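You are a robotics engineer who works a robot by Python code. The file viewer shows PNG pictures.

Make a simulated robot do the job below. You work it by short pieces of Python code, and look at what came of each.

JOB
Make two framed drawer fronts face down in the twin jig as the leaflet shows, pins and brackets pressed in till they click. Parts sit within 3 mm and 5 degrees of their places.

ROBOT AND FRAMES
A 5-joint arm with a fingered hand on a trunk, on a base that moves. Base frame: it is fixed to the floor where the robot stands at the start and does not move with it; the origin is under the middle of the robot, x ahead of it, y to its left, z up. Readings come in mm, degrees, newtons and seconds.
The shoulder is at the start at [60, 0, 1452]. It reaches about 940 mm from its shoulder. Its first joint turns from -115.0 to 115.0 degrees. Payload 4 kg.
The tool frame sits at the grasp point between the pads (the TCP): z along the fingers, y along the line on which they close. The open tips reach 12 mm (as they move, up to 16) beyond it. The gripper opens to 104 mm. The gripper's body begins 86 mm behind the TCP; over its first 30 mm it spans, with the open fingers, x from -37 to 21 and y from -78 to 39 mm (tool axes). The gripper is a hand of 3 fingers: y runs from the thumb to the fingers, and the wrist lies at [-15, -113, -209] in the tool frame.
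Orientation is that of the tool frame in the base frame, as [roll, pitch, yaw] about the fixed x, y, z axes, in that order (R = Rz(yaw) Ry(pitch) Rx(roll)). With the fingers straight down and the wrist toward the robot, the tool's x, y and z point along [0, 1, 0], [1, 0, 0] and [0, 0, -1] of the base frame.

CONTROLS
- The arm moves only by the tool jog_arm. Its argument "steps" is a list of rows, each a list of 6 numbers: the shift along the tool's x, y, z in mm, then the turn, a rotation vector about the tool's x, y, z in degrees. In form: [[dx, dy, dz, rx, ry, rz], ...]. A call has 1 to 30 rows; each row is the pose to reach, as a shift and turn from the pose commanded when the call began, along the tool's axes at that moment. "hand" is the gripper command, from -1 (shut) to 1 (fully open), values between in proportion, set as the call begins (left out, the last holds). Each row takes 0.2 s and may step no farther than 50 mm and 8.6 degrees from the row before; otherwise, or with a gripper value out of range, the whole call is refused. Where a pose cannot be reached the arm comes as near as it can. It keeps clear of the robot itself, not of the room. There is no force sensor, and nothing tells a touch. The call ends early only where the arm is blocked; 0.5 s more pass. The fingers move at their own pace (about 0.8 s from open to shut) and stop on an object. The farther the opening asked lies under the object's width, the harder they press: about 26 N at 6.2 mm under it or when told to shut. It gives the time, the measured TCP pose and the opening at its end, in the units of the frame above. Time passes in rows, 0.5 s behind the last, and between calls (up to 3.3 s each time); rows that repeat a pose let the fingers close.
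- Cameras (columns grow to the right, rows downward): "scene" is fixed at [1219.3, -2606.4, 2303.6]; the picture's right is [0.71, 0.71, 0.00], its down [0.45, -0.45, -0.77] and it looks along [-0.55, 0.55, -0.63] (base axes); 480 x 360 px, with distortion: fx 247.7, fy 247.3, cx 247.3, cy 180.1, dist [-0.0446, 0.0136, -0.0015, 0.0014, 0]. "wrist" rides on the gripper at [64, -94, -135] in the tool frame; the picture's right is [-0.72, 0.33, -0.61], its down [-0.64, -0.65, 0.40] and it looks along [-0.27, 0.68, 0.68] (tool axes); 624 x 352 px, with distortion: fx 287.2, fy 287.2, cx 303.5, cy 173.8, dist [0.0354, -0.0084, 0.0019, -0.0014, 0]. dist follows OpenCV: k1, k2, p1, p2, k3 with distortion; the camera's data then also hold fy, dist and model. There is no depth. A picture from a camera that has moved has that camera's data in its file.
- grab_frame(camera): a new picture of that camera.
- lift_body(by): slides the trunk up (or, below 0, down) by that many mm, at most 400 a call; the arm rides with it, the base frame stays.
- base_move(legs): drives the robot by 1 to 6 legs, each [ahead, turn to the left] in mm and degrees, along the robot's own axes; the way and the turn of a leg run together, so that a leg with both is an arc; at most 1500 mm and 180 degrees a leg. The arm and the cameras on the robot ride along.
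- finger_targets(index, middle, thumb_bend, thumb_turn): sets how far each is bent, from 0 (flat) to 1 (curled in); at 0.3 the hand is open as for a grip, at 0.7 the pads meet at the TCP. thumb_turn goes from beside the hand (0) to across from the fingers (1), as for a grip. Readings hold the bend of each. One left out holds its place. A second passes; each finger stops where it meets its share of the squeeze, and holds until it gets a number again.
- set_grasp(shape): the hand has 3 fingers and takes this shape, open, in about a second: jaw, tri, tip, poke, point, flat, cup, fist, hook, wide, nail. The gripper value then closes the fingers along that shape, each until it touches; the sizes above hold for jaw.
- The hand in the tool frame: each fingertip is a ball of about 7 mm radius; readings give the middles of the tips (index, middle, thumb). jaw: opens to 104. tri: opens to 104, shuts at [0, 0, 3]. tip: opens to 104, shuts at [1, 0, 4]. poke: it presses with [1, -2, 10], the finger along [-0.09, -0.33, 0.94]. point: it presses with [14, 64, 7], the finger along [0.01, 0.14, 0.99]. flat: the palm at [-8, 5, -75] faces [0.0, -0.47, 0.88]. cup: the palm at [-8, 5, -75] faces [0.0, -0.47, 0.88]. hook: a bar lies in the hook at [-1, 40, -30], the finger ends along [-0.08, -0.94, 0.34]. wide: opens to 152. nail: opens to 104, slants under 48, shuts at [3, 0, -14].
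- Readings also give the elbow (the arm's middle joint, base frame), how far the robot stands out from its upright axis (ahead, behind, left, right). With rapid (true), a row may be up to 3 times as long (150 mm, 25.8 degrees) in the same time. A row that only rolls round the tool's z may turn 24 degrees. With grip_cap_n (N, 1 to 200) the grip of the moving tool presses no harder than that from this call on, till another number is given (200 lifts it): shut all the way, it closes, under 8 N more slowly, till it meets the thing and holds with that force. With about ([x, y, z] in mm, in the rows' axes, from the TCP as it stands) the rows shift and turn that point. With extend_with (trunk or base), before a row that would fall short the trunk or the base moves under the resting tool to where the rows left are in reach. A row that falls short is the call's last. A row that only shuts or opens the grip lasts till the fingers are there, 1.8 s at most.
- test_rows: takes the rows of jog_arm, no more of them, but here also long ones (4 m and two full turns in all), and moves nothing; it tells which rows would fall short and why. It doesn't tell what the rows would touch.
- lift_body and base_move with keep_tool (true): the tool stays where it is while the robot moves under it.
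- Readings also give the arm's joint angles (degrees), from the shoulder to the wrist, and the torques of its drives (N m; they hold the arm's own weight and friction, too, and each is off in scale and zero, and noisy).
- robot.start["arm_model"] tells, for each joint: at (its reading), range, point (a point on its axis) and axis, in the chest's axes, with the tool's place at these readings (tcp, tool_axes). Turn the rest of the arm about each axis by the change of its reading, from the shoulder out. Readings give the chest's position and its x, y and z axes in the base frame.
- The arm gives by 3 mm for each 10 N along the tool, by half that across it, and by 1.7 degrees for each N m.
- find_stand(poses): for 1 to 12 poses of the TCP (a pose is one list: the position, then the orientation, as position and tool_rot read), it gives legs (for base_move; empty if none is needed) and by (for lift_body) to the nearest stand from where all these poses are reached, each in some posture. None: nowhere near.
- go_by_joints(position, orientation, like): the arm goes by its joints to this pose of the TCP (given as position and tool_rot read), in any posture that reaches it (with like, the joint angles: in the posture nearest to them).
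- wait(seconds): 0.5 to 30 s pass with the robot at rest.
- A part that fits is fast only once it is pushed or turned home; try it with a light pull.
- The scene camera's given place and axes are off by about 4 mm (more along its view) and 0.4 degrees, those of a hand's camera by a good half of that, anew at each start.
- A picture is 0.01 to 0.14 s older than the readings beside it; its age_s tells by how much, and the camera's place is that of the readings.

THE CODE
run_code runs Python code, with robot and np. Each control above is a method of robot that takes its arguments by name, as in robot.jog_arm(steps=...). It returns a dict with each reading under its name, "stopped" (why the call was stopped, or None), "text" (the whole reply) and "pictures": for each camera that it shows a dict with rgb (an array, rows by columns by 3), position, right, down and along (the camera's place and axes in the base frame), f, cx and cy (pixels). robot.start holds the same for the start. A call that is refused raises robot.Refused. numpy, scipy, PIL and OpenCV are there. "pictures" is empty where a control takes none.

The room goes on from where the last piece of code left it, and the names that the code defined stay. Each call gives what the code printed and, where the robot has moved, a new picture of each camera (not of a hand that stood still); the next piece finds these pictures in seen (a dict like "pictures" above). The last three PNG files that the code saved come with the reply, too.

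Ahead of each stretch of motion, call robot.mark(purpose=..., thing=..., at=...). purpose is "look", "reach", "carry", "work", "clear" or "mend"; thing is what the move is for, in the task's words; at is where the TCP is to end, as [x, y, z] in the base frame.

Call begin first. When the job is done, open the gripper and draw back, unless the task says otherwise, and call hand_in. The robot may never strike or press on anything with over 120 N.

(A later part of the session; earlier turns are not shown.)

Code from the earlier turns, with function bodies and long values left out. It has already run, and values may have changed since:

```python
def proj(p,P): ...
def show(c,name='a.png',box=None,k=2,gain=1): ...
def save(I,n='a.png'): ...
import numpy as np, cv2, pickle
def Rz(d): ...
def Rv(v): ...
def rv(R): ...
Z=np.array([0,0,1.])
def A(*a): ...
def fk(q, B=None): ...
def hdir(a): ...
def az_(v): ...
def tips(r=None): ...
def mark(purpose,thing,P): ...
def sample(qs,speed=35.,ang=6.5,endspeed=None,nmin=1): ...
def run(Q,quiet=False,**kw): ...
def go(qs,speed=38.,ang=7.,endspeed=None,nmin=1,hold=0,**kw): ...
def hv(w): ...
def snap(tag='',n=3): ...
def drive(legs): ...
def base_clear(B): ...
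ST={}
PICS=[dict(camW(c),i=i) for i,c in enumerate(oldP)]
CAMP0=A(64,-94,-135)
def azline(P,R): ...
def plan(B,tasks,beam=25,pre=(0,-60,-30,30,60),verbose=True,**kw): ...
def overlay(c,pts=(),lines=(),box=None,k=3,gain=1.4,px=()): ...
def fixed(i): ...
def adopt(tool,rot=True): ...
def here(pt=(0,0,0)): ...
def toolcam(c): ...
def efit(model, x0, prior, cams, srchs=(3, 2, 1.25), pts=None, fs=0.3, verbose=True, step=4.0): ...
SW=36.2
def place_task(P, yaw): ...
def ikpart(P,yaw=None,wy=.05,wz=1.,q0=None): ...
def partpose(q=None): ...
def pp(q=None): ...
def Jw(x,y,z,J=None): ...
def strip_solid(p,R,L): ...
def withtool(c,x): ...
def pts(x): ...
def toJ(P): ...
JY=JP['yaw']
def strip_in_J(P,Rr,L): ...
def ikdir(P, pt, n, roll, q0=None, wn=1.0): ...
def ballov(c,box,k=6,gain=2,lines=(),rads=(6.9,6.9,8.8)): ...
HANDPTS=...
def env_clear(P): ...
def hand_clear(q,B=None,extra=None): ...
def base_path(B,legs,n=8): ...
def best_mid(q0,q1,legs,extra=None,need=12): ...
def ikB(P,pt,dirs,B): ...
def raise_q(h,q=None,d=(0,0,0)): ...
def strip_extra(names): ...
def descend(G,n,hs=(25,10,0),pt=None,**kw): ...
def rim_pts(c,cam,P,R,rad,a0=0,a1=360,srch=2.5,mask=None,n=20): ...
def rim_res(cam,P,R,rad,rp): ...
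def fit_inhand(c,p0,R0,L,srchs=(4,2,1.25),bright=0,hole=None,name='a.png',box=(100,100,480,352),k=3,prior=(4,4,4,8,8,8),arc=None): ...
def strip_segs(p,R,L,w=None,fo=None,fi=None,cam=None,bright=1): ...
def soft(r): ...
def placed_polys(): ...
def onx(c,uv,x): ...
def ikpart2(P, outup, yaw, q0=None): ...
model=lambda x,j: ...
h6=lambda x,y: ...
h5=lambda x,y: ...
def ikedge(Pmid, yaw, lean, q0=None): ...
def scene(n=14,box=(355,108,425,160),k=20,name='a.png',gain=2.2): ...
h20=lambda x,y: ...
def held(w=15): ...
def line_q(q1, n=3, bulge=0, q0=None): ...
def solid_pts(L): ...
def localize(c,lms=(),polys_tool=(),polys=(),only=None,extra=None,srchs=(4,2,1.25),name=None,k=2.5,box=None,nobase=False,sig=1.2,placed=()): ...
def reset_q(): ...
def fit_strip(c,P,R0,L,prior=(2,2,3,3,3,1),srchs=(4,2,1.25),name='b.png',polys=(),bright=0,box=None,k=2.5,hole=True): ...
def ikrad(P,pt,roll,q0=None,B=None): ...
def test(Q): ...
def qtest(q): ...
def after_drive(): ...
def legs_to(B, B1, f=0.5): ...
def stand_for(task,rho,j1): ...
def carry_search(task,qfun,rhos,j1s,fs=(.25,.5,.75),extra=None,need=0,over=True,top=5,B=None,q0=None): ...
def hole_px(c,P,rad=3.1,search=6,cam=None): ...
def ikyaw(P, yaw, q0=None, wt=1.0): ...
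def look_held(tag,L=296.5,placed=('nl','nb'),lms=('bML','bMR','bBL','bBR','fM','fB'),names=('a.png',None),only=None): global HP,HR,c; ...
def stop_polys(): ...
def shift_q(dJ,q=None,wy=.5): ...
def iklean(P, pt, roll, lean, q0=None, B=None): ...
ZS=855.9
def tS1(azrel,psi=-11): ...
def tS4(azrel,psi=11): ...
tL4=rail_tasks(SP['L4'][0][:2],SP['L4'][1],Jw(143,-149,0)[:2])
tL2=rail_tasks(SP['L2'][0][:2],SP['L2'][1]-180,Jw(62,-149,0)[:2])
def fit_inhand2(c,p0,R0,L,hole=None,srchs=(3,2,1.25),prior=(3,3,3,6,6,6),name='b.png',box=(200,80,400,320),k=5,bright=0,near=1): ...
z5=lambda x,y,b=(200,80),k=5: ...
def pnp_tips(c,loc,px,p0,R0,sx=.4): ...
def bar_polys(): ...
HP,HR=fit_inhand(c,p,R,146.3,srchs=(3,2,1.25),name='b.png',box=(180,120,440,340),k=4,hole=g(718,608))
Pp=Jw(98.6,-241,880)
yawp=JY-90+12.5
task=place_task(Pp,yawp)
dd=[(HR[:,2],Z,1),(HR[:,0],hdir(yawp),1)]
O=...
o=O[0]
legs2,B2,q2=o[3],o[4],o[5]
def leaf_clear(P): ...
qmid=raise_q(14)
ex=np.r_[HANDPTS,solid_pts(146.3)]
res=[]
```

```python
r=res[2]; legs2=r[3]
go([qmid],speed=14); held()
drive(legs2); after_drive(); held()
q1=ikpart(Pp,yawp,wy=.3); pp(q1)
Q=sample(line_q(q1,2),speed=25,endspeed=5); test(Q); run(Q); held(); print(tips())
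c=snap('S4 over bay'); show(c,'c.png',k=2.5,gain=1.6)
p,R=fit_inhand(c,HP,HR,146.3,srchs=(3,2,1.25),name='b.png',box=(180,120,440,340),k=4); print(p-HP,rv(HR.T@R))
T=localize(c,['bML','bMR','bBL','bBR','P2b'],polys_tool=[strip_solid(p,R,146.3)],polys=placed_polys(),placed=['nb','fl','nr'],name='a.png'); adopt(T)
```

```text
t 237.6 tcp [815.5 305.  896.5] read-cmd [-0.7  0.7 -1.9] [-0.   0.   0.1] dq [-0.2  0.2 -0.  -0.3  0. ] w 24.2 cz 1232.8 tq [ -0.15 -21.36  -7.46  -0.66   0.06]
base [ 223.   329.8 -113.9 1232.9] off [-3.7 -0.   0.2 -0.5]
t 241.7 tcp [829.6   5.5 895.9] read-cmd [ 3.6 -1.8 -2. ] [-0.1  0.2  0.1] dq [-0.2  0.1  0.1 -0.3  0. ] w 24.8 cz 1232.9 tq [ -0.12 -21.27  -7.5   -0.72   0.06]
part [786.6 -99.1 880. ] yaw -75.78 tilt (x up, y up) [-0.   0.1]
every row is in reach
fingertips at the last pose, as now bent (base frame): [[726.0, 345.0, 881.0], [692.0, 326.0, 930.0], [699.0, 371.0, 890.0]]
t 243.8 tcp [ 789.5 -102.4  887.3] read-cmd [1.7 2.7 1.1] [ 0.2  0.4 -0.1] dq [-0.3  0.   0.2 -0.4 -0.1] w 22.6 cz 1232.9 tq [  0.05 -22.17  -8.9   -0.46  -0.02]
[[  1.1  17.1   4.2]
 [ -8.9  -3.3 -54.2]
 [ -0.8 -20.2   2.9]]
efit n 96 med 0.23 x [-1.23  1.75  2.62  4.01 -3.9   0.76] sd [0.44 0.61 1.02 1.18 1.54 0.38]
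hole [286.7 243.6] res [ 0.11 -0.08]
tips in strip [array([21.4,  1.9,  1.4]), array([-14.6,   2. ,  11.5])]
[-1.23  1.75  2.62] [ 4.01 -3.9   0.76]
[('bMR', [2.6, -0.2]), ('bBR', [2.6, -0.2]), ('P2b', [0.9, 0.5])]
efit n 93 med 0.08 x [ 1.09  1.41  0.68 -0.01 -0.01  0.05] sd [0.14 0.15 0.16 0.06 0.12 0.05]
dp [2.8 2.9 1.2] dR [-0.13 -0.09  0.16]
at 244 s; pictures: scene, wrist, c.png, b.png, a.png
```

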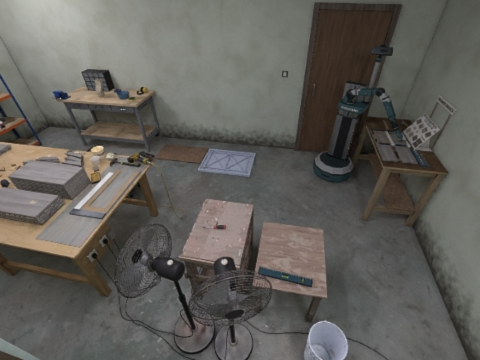

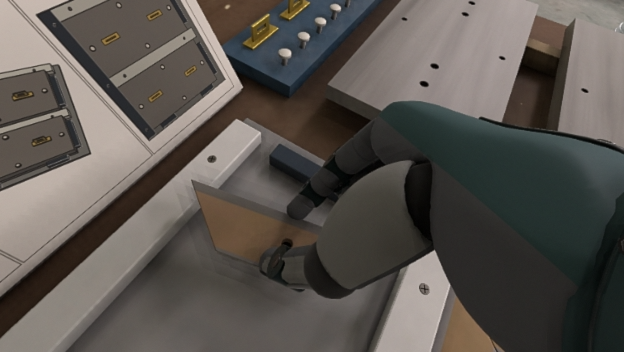

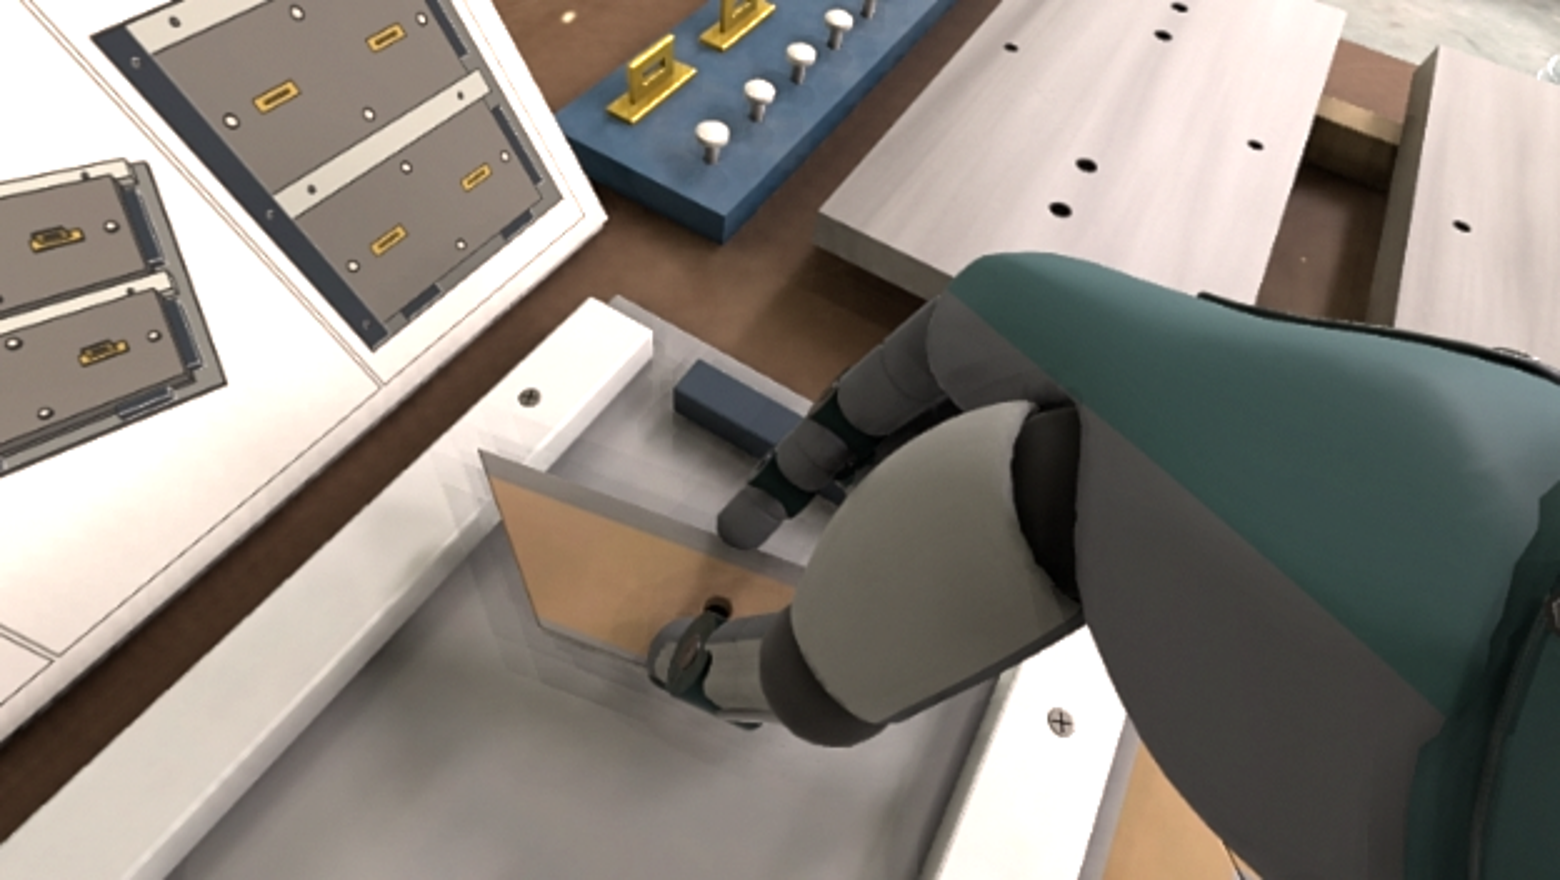

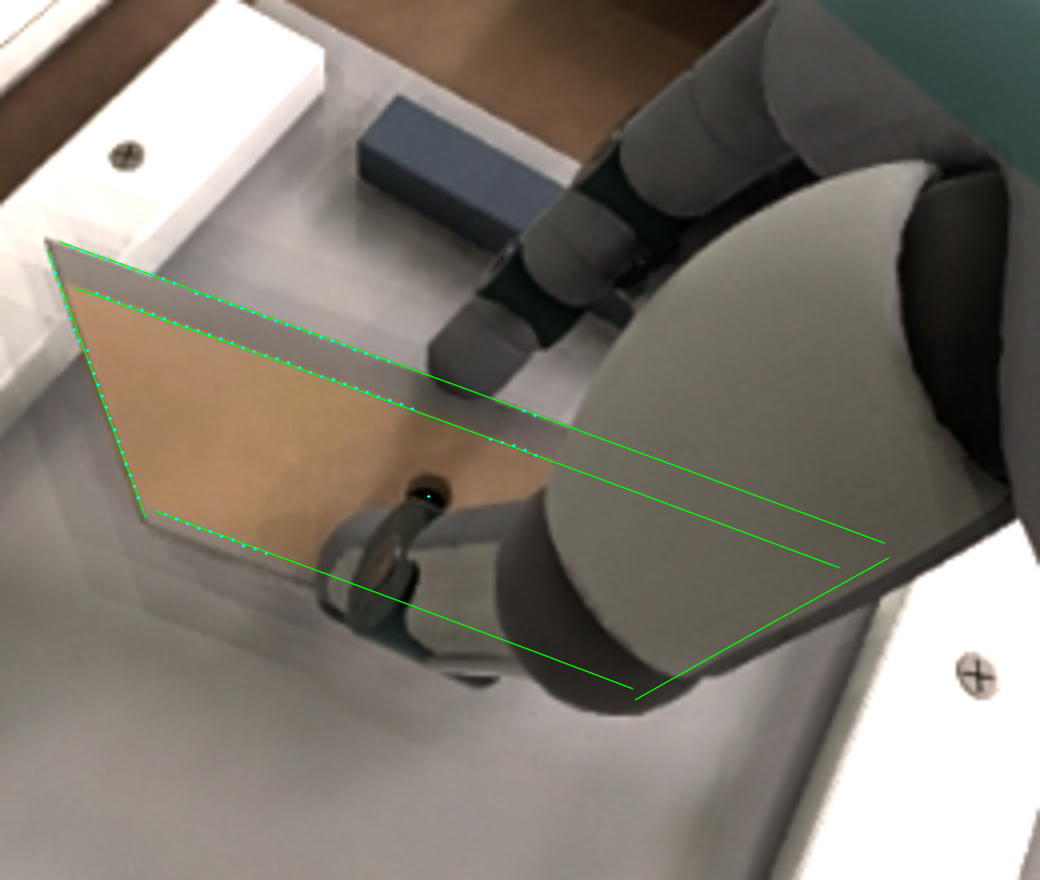

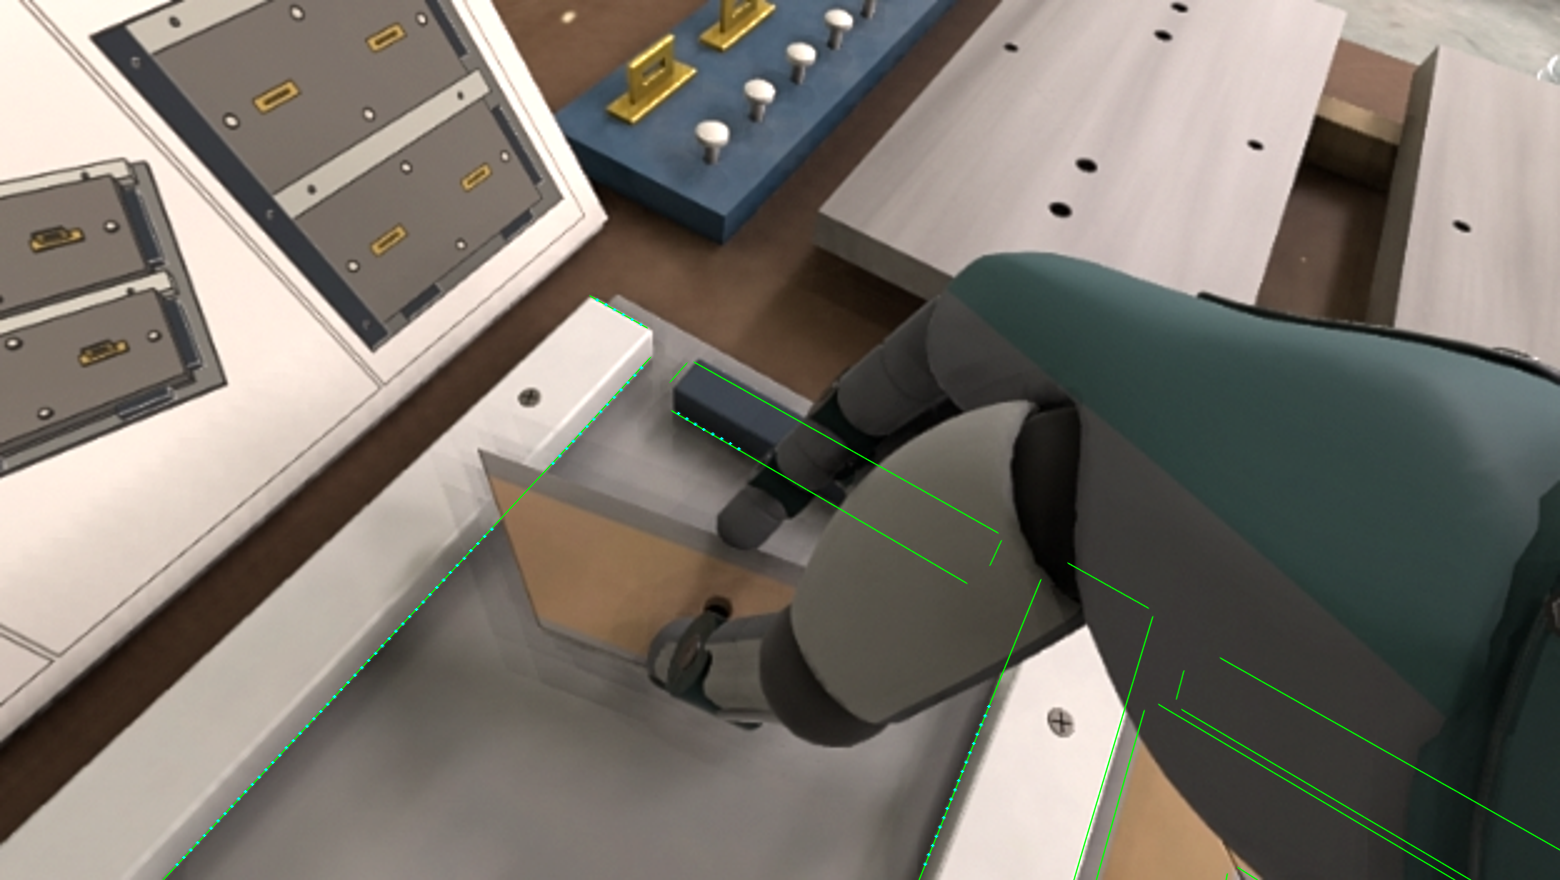

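```python
def fit_inhand3(c,p0,R0,L,hp,name='b.png',box=(180,120,440,340),k=4,srchs=(3,2,1.25),prior=(3,3,3,5,5,3),dix=5.2):
    tc=toolcam(c); ix=tips(c['r'])[0]
    def segs(p,R): return strip_segs(p,R,L,cam=tc['position'],bright=0)
    model=lambda x,j:(tc,segs(p0+x[:3],R0@Rv(x[3:])))
    def pts(x):
        p,R=p0+x[:3],R0@Rv(x[3:]); a=R.T@(ix-p); d=np.hypot(a[0]-SW/2,max(0,a[2]))
        return np.r_[(proj(tc,p)[0]-hp)*1.5,(d-dix)*1.5]
    x=efit(model,np.zeros(6),prior,[tc],srchs,pts,step=2.5); p,R=p0+x[:3],R0@Rv(x[3:])
    if name: save(overlay(tc,lines=[[s_[0],s_[1]] for s_ in model(x,0)[1]],px=[m[2] for m in efit.M[0]]+[hp],box=box,k=k,gain=1.5),name)
    print('tips in strip',[(R.T@(a-p)).round(1) for a in tips(c['r'])[[0,2]]]); return p,R
p1,R1=fit_inhand3(PICS[-2],HP,HR,146.3,A(286.7,243.9),name=None)
p2,R2=fit_inhand3(c,HP,HR,146.3,A(286.7,243.6))
for a,b in ((p1,R1),(p2,R2),(p,R)):
    P_,R_=fk(ST['q']); P_,R_=P_+R_@a,R_@b; print(toJ(P_).round(1),np.degrees(np.arcsin(R_[2,:2]))); strip_in_J(P_,R_,146.3)
print(toJ(fixed(c)['position']))
```

```text
efit n 114 med 0.14 x [ 0.18 -0.31 -0.61 -0.21  0.57 -0.06] sd [0.29 0.38 0.71 0.68 1.02 0.23]
tips in strip [array([23.1,  1.5, -0.8]), array([-15.2,   2.7,   7.4])]
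efit n 114 med 0.16 x [ 0.73 -1.05 -1.7  -0.79 -0.62 -1.07] sd [0.39 0.49 0.83 0.74 1.12 0.27]
tips in strip [array([23. ,  2.9, -2.5]), array([-13.5,   1.1,   5.6])]
[ 101.2 -238.   883.8] [-0.78 -0.54]
corners in jig frame [[176.6, -239.3, 882.9], [133.2, -212.1, 883.7], [61.2, -228.6, 884.4], [33.9, -271.9, 884.3]]
[ 101.1 -237.5  885.2] [ 0.42 -1.12]
corners in jig frame [[176.4, -240.2, 883.9], [133.5, -212.2, 884.3], [61.2, -227.4, 885.8], [33.2, -270.3, 886.7]]
[ 101.9 -239.2  880. ] [3.71 3.66]
corners in jig frame [[177.0, -239.3, 885.8], [133.4, -212.8, 881.2], [61.8, -230.4, 876.5], [35.3, -274.2, 876.5]]
[  77.45 -187.89 1052.44]
at 244 s; pictures: b.png
```

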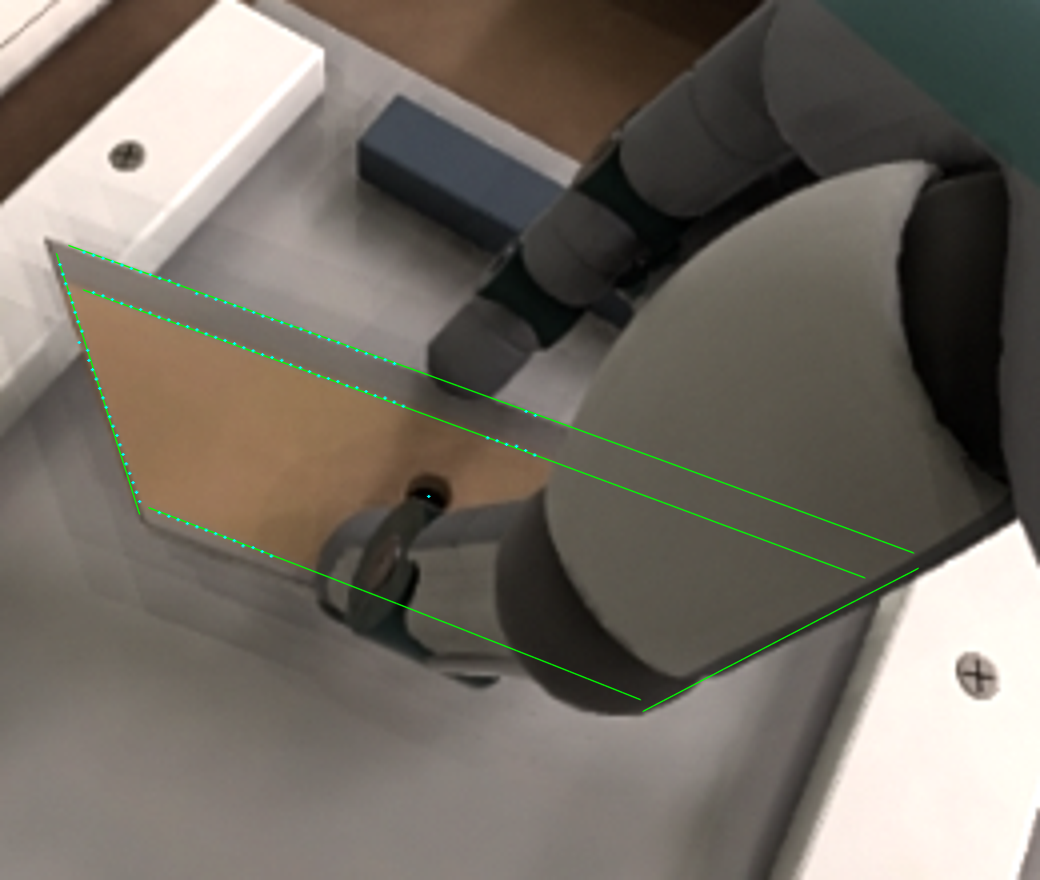

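```python
HP=(p1*.5+p2*.2+p*.3); HR=Rv(rv(R2@R1.T)*.2+rv(R@R1.T)*.3)@R1
pp(); print([toJ(here(t_)).round(1) for t_ in tips()])
h=toJ(here(tips()[0]))[2]-855.8; print(h)
qa=shift_q((-3.2,-1,-5)); qb=shift_q((-3.2,-1,-14)); qc=shift_q((-3.2,-1,-h))
for q in (qa,qb,qc): strip_in_J(*partpose(q),146.3)
go([qa,qb,qc],speed=7,endspeed=2); print(tips())
c=snap('S4 down'); show(c,'c.png',k=2.5,gain=1.6)
```

```text
part [789.3 -96.3 883. ] yaw -75.94 tilt (x up, y up) [0.8 0.6]
[array([ 108.6, -259.4,  882.8]), array([  69. , -256.2,  931.3]), array([  99.5, -224. ,  890.7])]
27.04079669139628
corners in jig frame [[173.5, -240.6, 878.9], [130.2, -213.4, 878.0], [58.1, -229.8, 877.4], [30.9, -273.2, 877.6]]
corners in jig frame [[173.5, -240.6, 869.9], [130.2, -213.4, 869.0], [58.1, -229.8, 868.4], [30.9, -273.2, 868.6]]
corners in jig frame [[173.5, -240.6, 856.8], [130.2, -213.4, 856.0], [58.1, -229.8, 855.3], [30.9, -273.2, 855.5]]
t 245.6 tcp [ 786.9 -104.9  860.8] read-cmd [-0.6 -1.7 -1.5] [-0.1 -0.   0. ] dq [-0.2 -0.   0.2 -0.4 -0.1] w 22.6 cz 1232.9 tq [ -0.15 -22.42  -7.72  -0.51   0.08]
[[  1.1  17.1   4.2]
 [ -8.9  -3.3 -54.2]
 [ -0.8 -20.2   2.9]]
at 246 s; pictures: scene, wrist, c.png
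```

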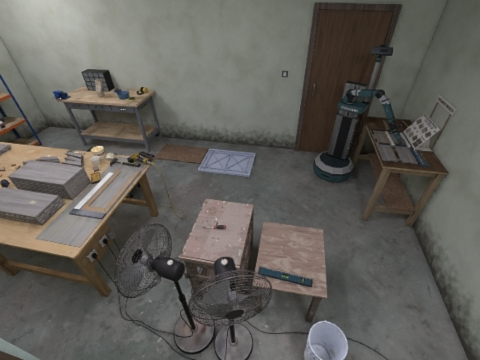

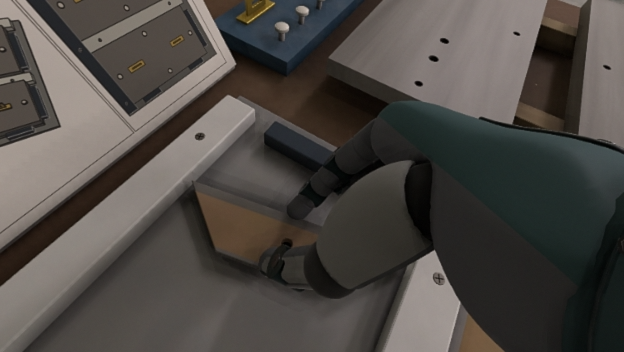

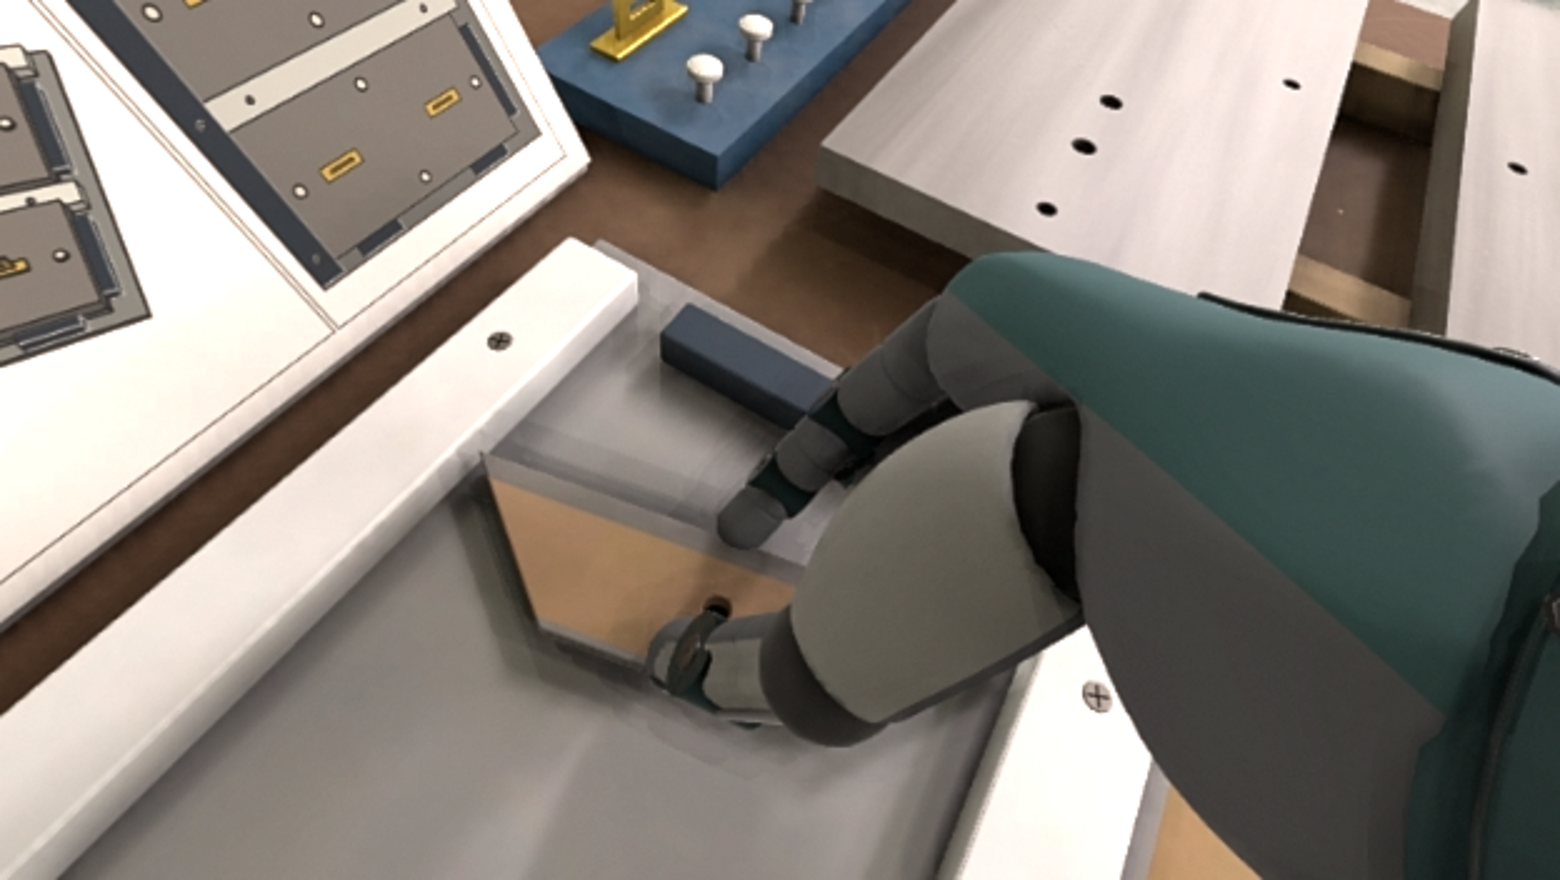

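```python
TH=A(-.3,-38,2.7); IX=A(.5,37,4.2)
t0=toJ(here(TH)); print(t0,az_(fk(ST['q'])[1][:,1]))
qa=shift_q((0,3,1.5))
W=[(100,-201,865,-68,2),(108,-203,860.5,-57,-9),(110,-206,857.8,-54,-12.5)]
qs=[];q=qa
for x,y,z,n_,r_ in W: q=ikdir(Jw(x,y,z),TH,n_,r_,q0=q); qs.append(q); p,R=fk(q); print(q,toJ(p+R@IX),toJ(p+R@CAMP0),np.degrees(np.arcsin(R[2,0])))
mark('work','short strip: slide it against the right stop',Jw(130,-284,866))
run([ST['q'],qa],hand=hv(52),quiet=True)
go(qs,speed=16,ang=6.5,endspeed=4,hand=hv(60))
c=snap('S4 released'); print(tips())
Pg=Jw(98,-239,ZS); Rg=Rz(JY-90+12.5)
T=localize(c,['bMR','bBR','P2b'],polys=placed_polys()+[strip_solid(Pg,Rg,146.3)],placed=['nb','fl','nr'],name='a.png'); adopt(T); print(toJ(here(tips()[2])))
Pg,Rg=fit_strip(c,Pg,Rg,146.3,prior=(2,2,.3,.3,.3,3),srchs=(6,3,1.25),box=(150,100,420,352),k=4)
```

```text
[  93.39 -207.93  867.69] -78.10705781493695
[-79.2   68.35  78.72 -10.61  43.57] [ 128.02 -270.5   861.44] [  73.59 -156.84 1018.57] 28.387693573260364
[-80.37  69.37  78.98 -18.92  29.69] [ 148.32 -265.36  871.17] [  71.31 -132.71 1001.73] 22.48998433716518
[-80.57  70.03  78.96 -22.08  25.73] [ 153.05 -265.54  872.94] [  69.15 -127.84  993.65] 20.299380985222133
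t 249.6 tcp [816.3 -94.7 866.7] read-cmd [-2.  -0.8 -1.9] [ 0.2 -0.1 -0.1] dq [-0.1  0.1  0.1 -0.3  0.2] w 60.7 cz 1234.3 tq [ -0.09 -21.61  -8.17  -0.59   0.11]
[[ -0.5  37.3   4. ]
 [ -8.3  -4.2 -47.3]
 [ -0.7 -37.3   2.8]]
[('bBR', [1.9, 0.9])]
efit n 93 med 0.07 x [ 1.69  0.7  -0.41  0.01 -0.07 -0.02] sd [0.34 0.45 0.4  0.11 0.09 0.08]
dp [2.3 2.5 0.7] dR [-0.03 -0.35  0.  ]
[ 109.8  -207.11  857.17]
efit n 125 med 0.17 x [ 0.23  0.7   0.07  0.07 -0.11 -0.06] sd [0.28 0.2  0.28 0.27 0.22 0.25]
hole J [  98.24 -238.31  855.97] yaw J -77.56 tilt (x up, y up) [0.1 0.1]
corners in jig frame [[173.6, -240.2, 856.1], [130.4, -212.7, 856.0], [58.3, -228.6, 855.9], [30.7, -271.7, 855.9]]
at 250 s; pictures: scene, wrist, a.png, b.png
```

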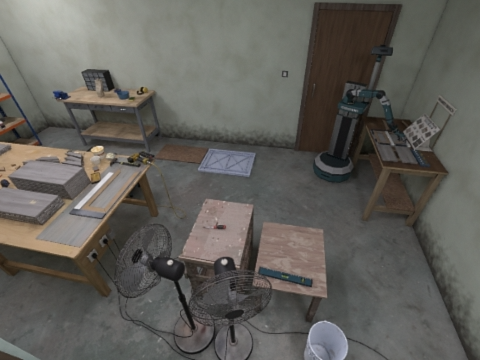

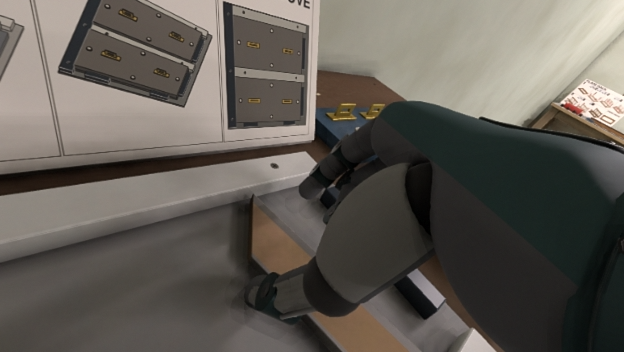

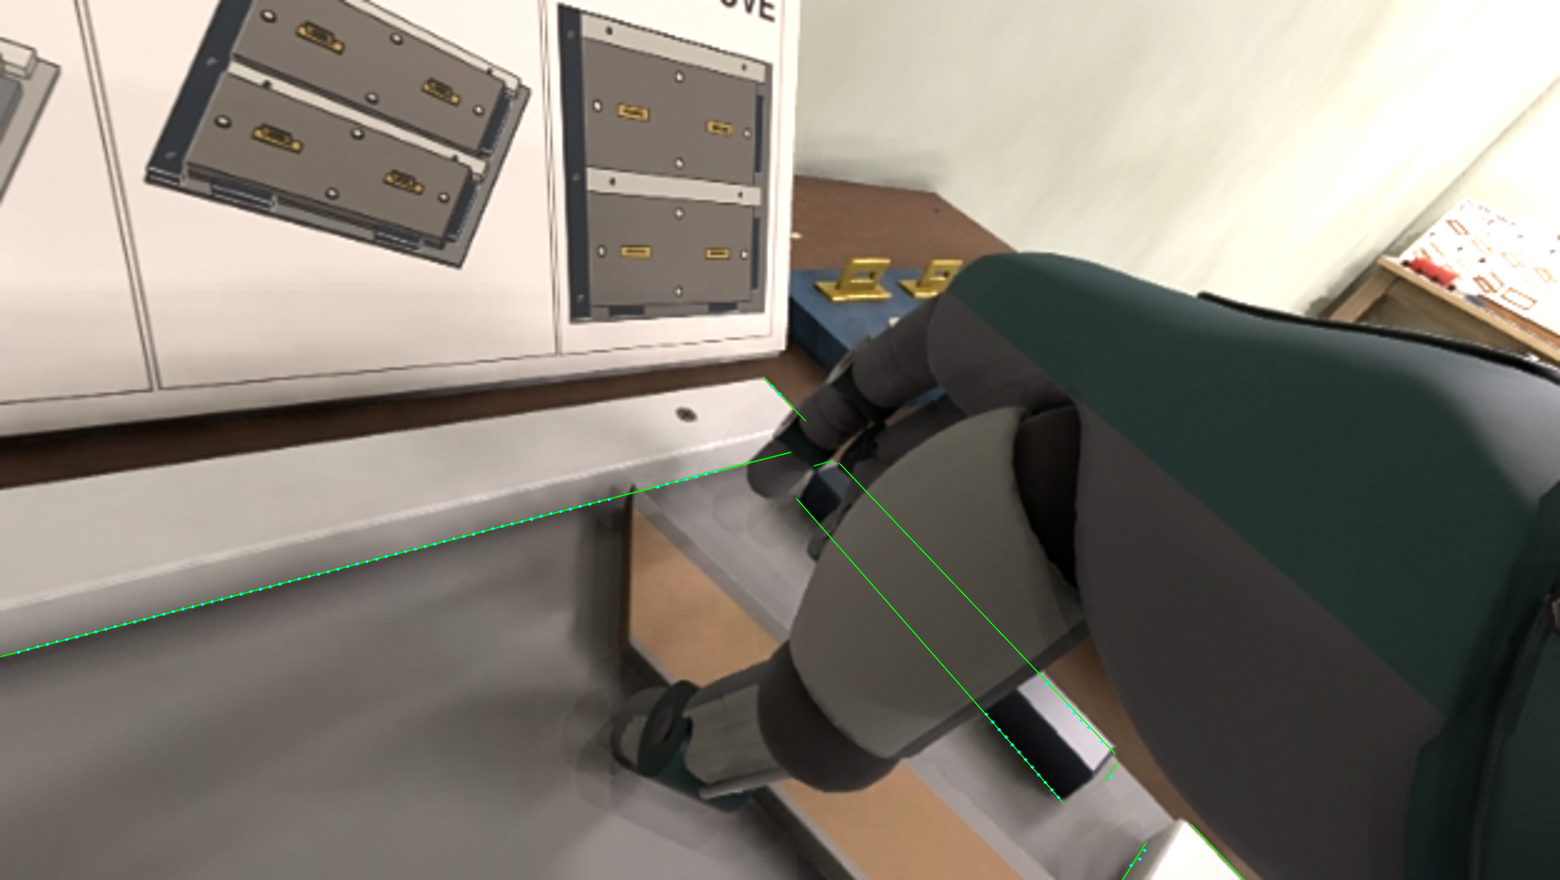

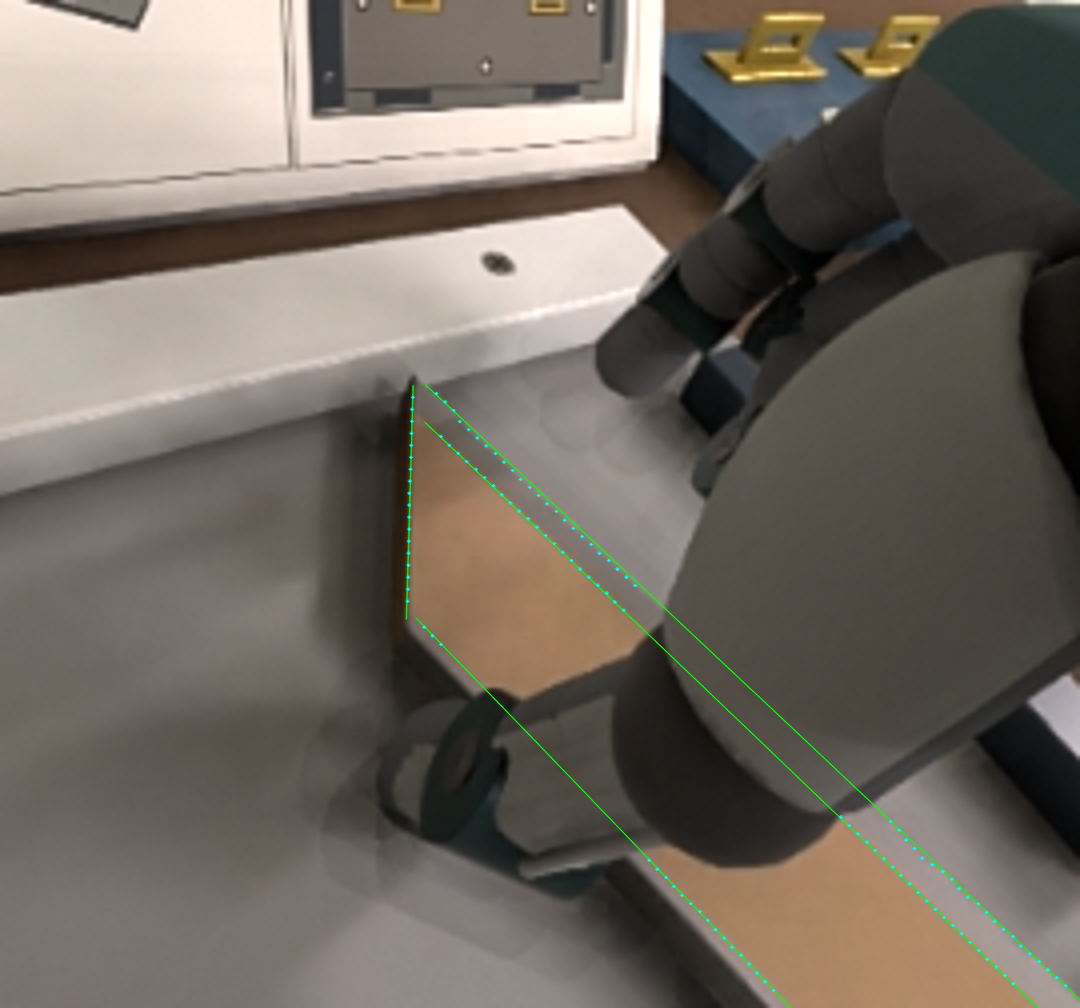

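```python
TH=tips()[2]
qs=[];q=ST['q']
for y in (-212,-232,-253.9): q=ikdir(Jw(110,y,857.8),TH,-54,-12.5,q0=q); qs.append(q)
go(qs,speed=8,endspeed=2)
c=snap('S4 pushed'); print(tips())
Pg=Jw(102.4,-279,ZS); Rg=Rz(JY-90)
T=localize(c,['bMR','bBR','P2b'],polys=placed_polys()+[strip_solid(Pg,Rg,146.3)],placed=['nb','fl','nr'],name='a.png'); adopt(T); print(toJ(here(tips()[2])))
Pg,Rg=fit_strip(c,Pg,Rg,146.3,prior=(2,2,.3,.3,.3,3),srchs=(6,3,1.25),box=(150,100,450,352),k=4)
```

```text
t 251.9 tcp [ 818.1 -140.6  866.7] read-cmd [-1.   0.2 -2. ] [ 0.3  0.3 -0.1] dq [-0.2  0.   0.1 -0.1  0.3] w 60.7 cz 1234.3 tq [  0.19 -22.74  -9.    -0.73   0.05]
[[ -0.5  37.3   4. ]
 [ -8.3  -4.2 -47.3]
 [ -0.7 -37.3   2.8]]
[('bBR', [0.1, 1.9])]
efit n 72 med 0.05 x [ 1.05 -0.2   0.79 -0.04 -0.02  0.04] sd [0.44 0.46 0.57 0.11 0.13 0.09]
dp [2.5 2.8 0.2] dR [ 0.18 -0.13 -0.05]
[ 110.22 -253.53  857.57]
efit n 109 med 0.08 x [ 0.07  0.72  0.11  0.01 -0.22 -1.6 ] sd [0.27 0.22 0.28 0.26 0.22 0.23]
hole J [ 102.48 -278.28  856.01] yaw J -91.6 tilt (x up, y up) [0.2 0. ]
corners in jig frame [[175.1, -298.4, 856.1], [139.9, -261.2, 855.9], [66.1, -259.2, 855.9], [28.9, -294.3, 856.1]]
at 252 s; pictures: scene, wrist, a.png, b.png
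```

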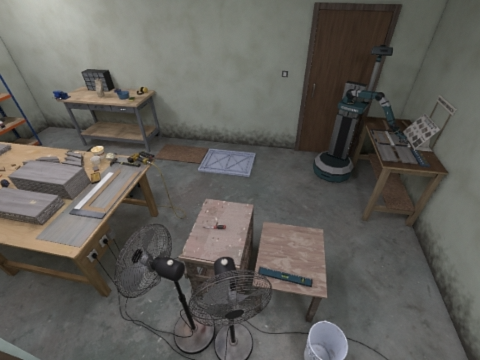

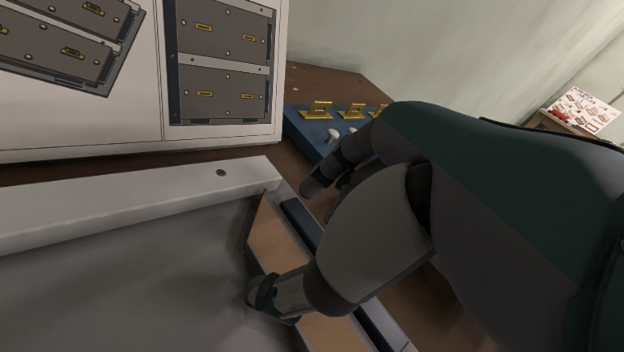

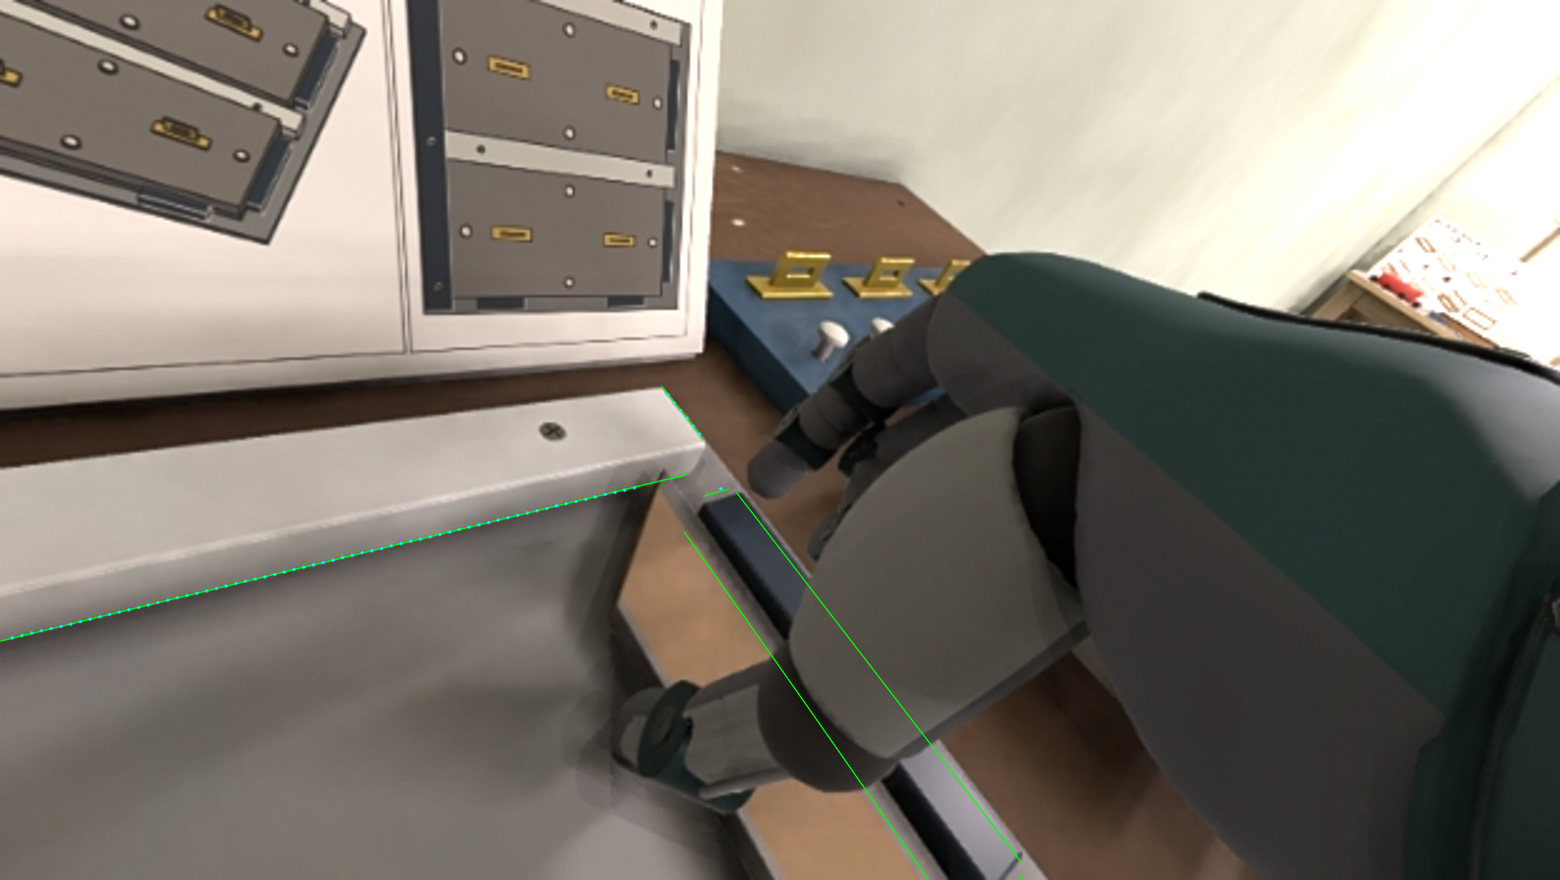

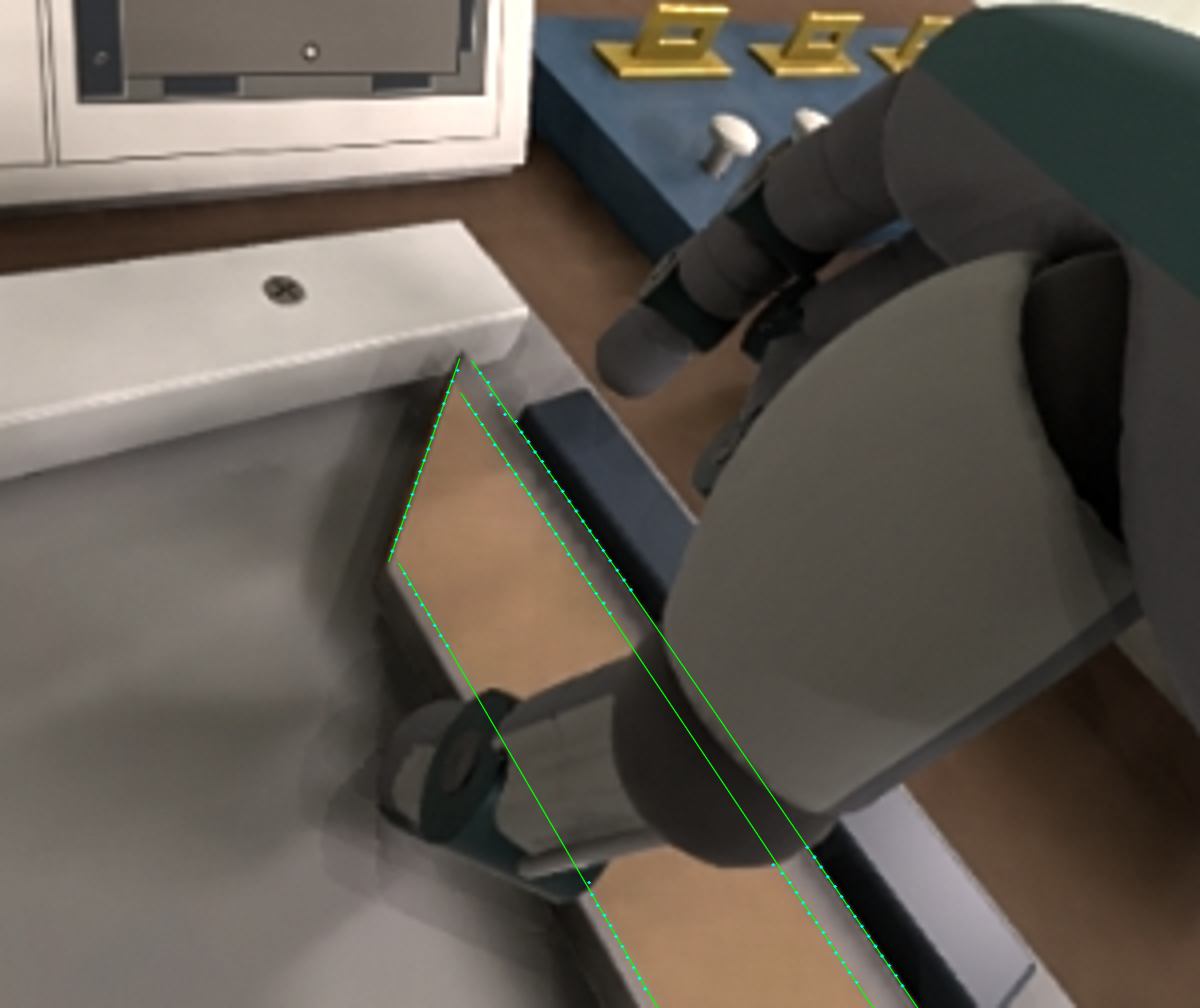

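```python
q=ikdir(Jw(109.5,-255.8,857.6),TH,-54,-12.5); run([(ST['q']+q)/2,q])
c=snap('S4 pushed2'); print(tips())
Pg=Jw(102.4,-279.6,ZS); Rg=Rz(JY-90)
T=localize(c,['bMR','bBR','P2b'],polys=placed_polys()+[strip_solid(Pg,Rg,146.3)],placed=['nb','fl','nr']); adopt(T); print(toJ(here(tips()[2])))
Pg,Rg=fit_strip(c,Pg,Rg,146.3,prior=(2,2,.3,.3,.3,3),srchs=(4,2,1.25),box=(150,100,450,352),k=4)
```

```text
t 252.5 tcp [ 817.1 -142.5  868.1] read-cmd [-1.5  0.2 -0.4] [-0.3  0.   0.1] dq [-0.2  0.1  0.2 -0.3  0.2] w 60.8 cz 1234.3 tq [  0.42 -22.82  -8.55  -0.69   0.03]
[[ -0.5  37.3   4. ]
 [ -8.3  -4.2 -47.3]
 [ -0.7 -37.3   2.8]]
[('bBR', [2.5, 1.2])]
efit n 73 med 0.05 x [ 1.48  1.08 -0.09  0.03 -0.   -0.03] sd [0.44 0.46 0.56 0.11 0.13 0.09]
dp [3.  3.1 0.5] dR [-0.04 -0.19 -0.02]
[ 110.   -255.6   857.71]
efit n 108 med 0.07 x [ 0.35 -0.18  0.16  0.03 -0.27 -0.  ] sd [0.28 0.22 0.28 0.26 0.22 0.23]
hole J [ 102.75 -279.79  856.06] yaw J -90.0 tilt (x up, y up) [0.3 0. ]
corners in jig frame [[175.9, -297.9, 856.2], [139.7, -261.7, 856.0], [65.8, -261.7, 856.0], [29.6, -297.9, 856.1]]
at 253 s; pictures: scene, wrist, b.png
```

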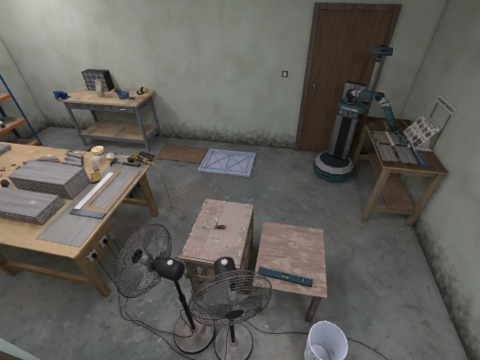

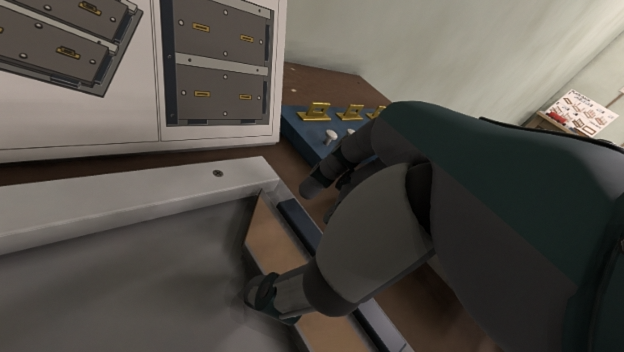

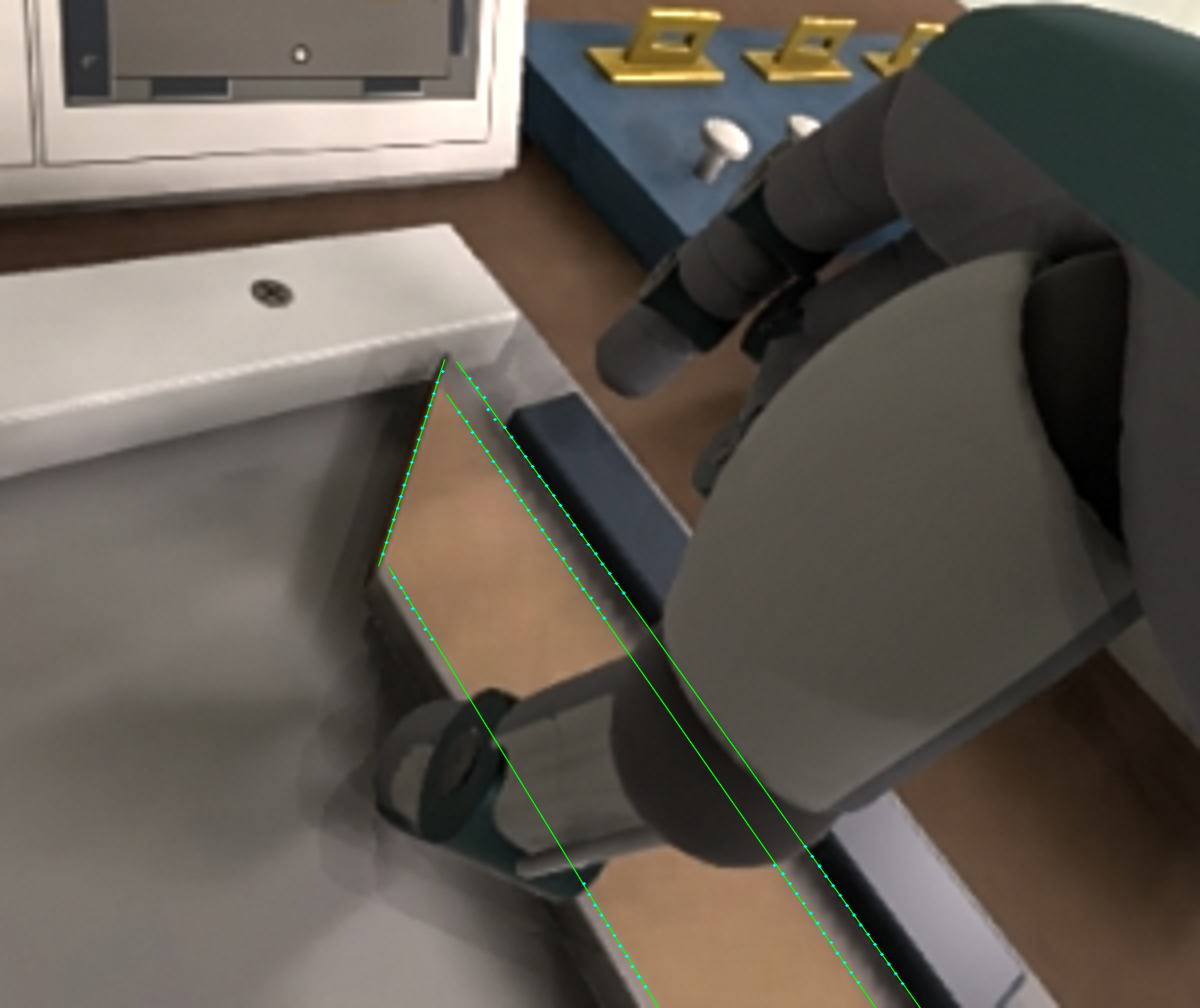

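```python
import inspect
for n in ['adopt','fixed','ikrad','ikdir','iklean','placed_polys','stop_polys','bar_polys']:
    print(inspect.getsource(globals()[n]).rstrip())
show(PICS[96],'a.png',k=2.5,gain=1.4)
show(PICS[90],'b.png',k=2.5,gain=1.4)
sc=robot.grab_frame(camera='scene')['pictures']['scene']; show(sc,'c.png',k=3)
```

```text
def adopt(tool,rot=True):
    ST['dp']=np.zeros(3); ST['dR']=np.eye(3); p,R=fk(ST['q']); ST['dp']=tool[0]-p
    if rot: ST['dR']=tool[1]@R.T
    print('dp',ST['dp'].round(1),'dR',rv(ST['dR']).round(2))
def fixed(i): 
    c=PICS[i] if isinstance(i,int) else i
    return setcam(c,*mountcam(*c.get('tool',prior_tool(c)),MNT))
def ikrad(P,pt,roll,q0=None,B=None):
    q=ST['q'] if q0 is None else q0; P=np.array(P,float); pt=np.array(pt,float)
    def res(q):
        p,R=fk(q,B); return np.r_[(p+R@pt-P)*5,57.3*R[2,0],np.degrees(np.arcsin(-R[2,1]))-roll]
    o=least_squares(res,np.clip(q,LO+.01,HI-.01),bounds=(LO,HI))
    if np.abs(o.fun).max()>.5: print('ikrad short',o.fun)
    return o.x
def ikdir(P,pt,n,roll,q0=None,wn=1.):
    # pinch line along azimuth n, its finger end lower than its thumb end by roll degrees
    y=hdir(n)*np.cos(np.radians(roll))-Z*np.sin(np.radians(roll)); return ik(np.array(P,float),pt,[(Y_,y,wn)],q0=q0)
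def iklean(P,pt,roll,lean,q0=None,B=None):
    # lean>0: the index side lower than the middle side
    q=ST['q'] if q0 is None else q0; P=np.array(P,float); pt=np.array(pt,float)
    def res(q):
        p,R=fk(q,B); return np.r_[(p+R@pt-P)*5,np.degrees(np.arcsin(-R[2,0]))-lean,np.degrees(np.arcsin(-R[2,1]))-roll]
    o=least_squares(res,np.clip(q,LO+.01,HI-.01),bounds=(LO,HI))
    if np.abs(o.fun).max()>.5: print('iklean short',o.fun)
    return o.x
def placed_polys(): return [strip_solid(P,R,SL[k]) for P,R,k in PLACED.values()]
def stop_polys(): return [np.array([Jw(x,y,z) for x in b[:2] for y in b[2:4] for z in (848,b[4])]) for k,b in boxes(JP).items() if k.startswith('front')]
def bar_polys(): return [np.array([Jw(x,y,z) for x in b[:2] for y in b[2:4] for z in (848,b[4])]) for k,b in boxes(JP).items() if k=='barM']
at 253 s; pictures: a.png, b.png, c.png
```

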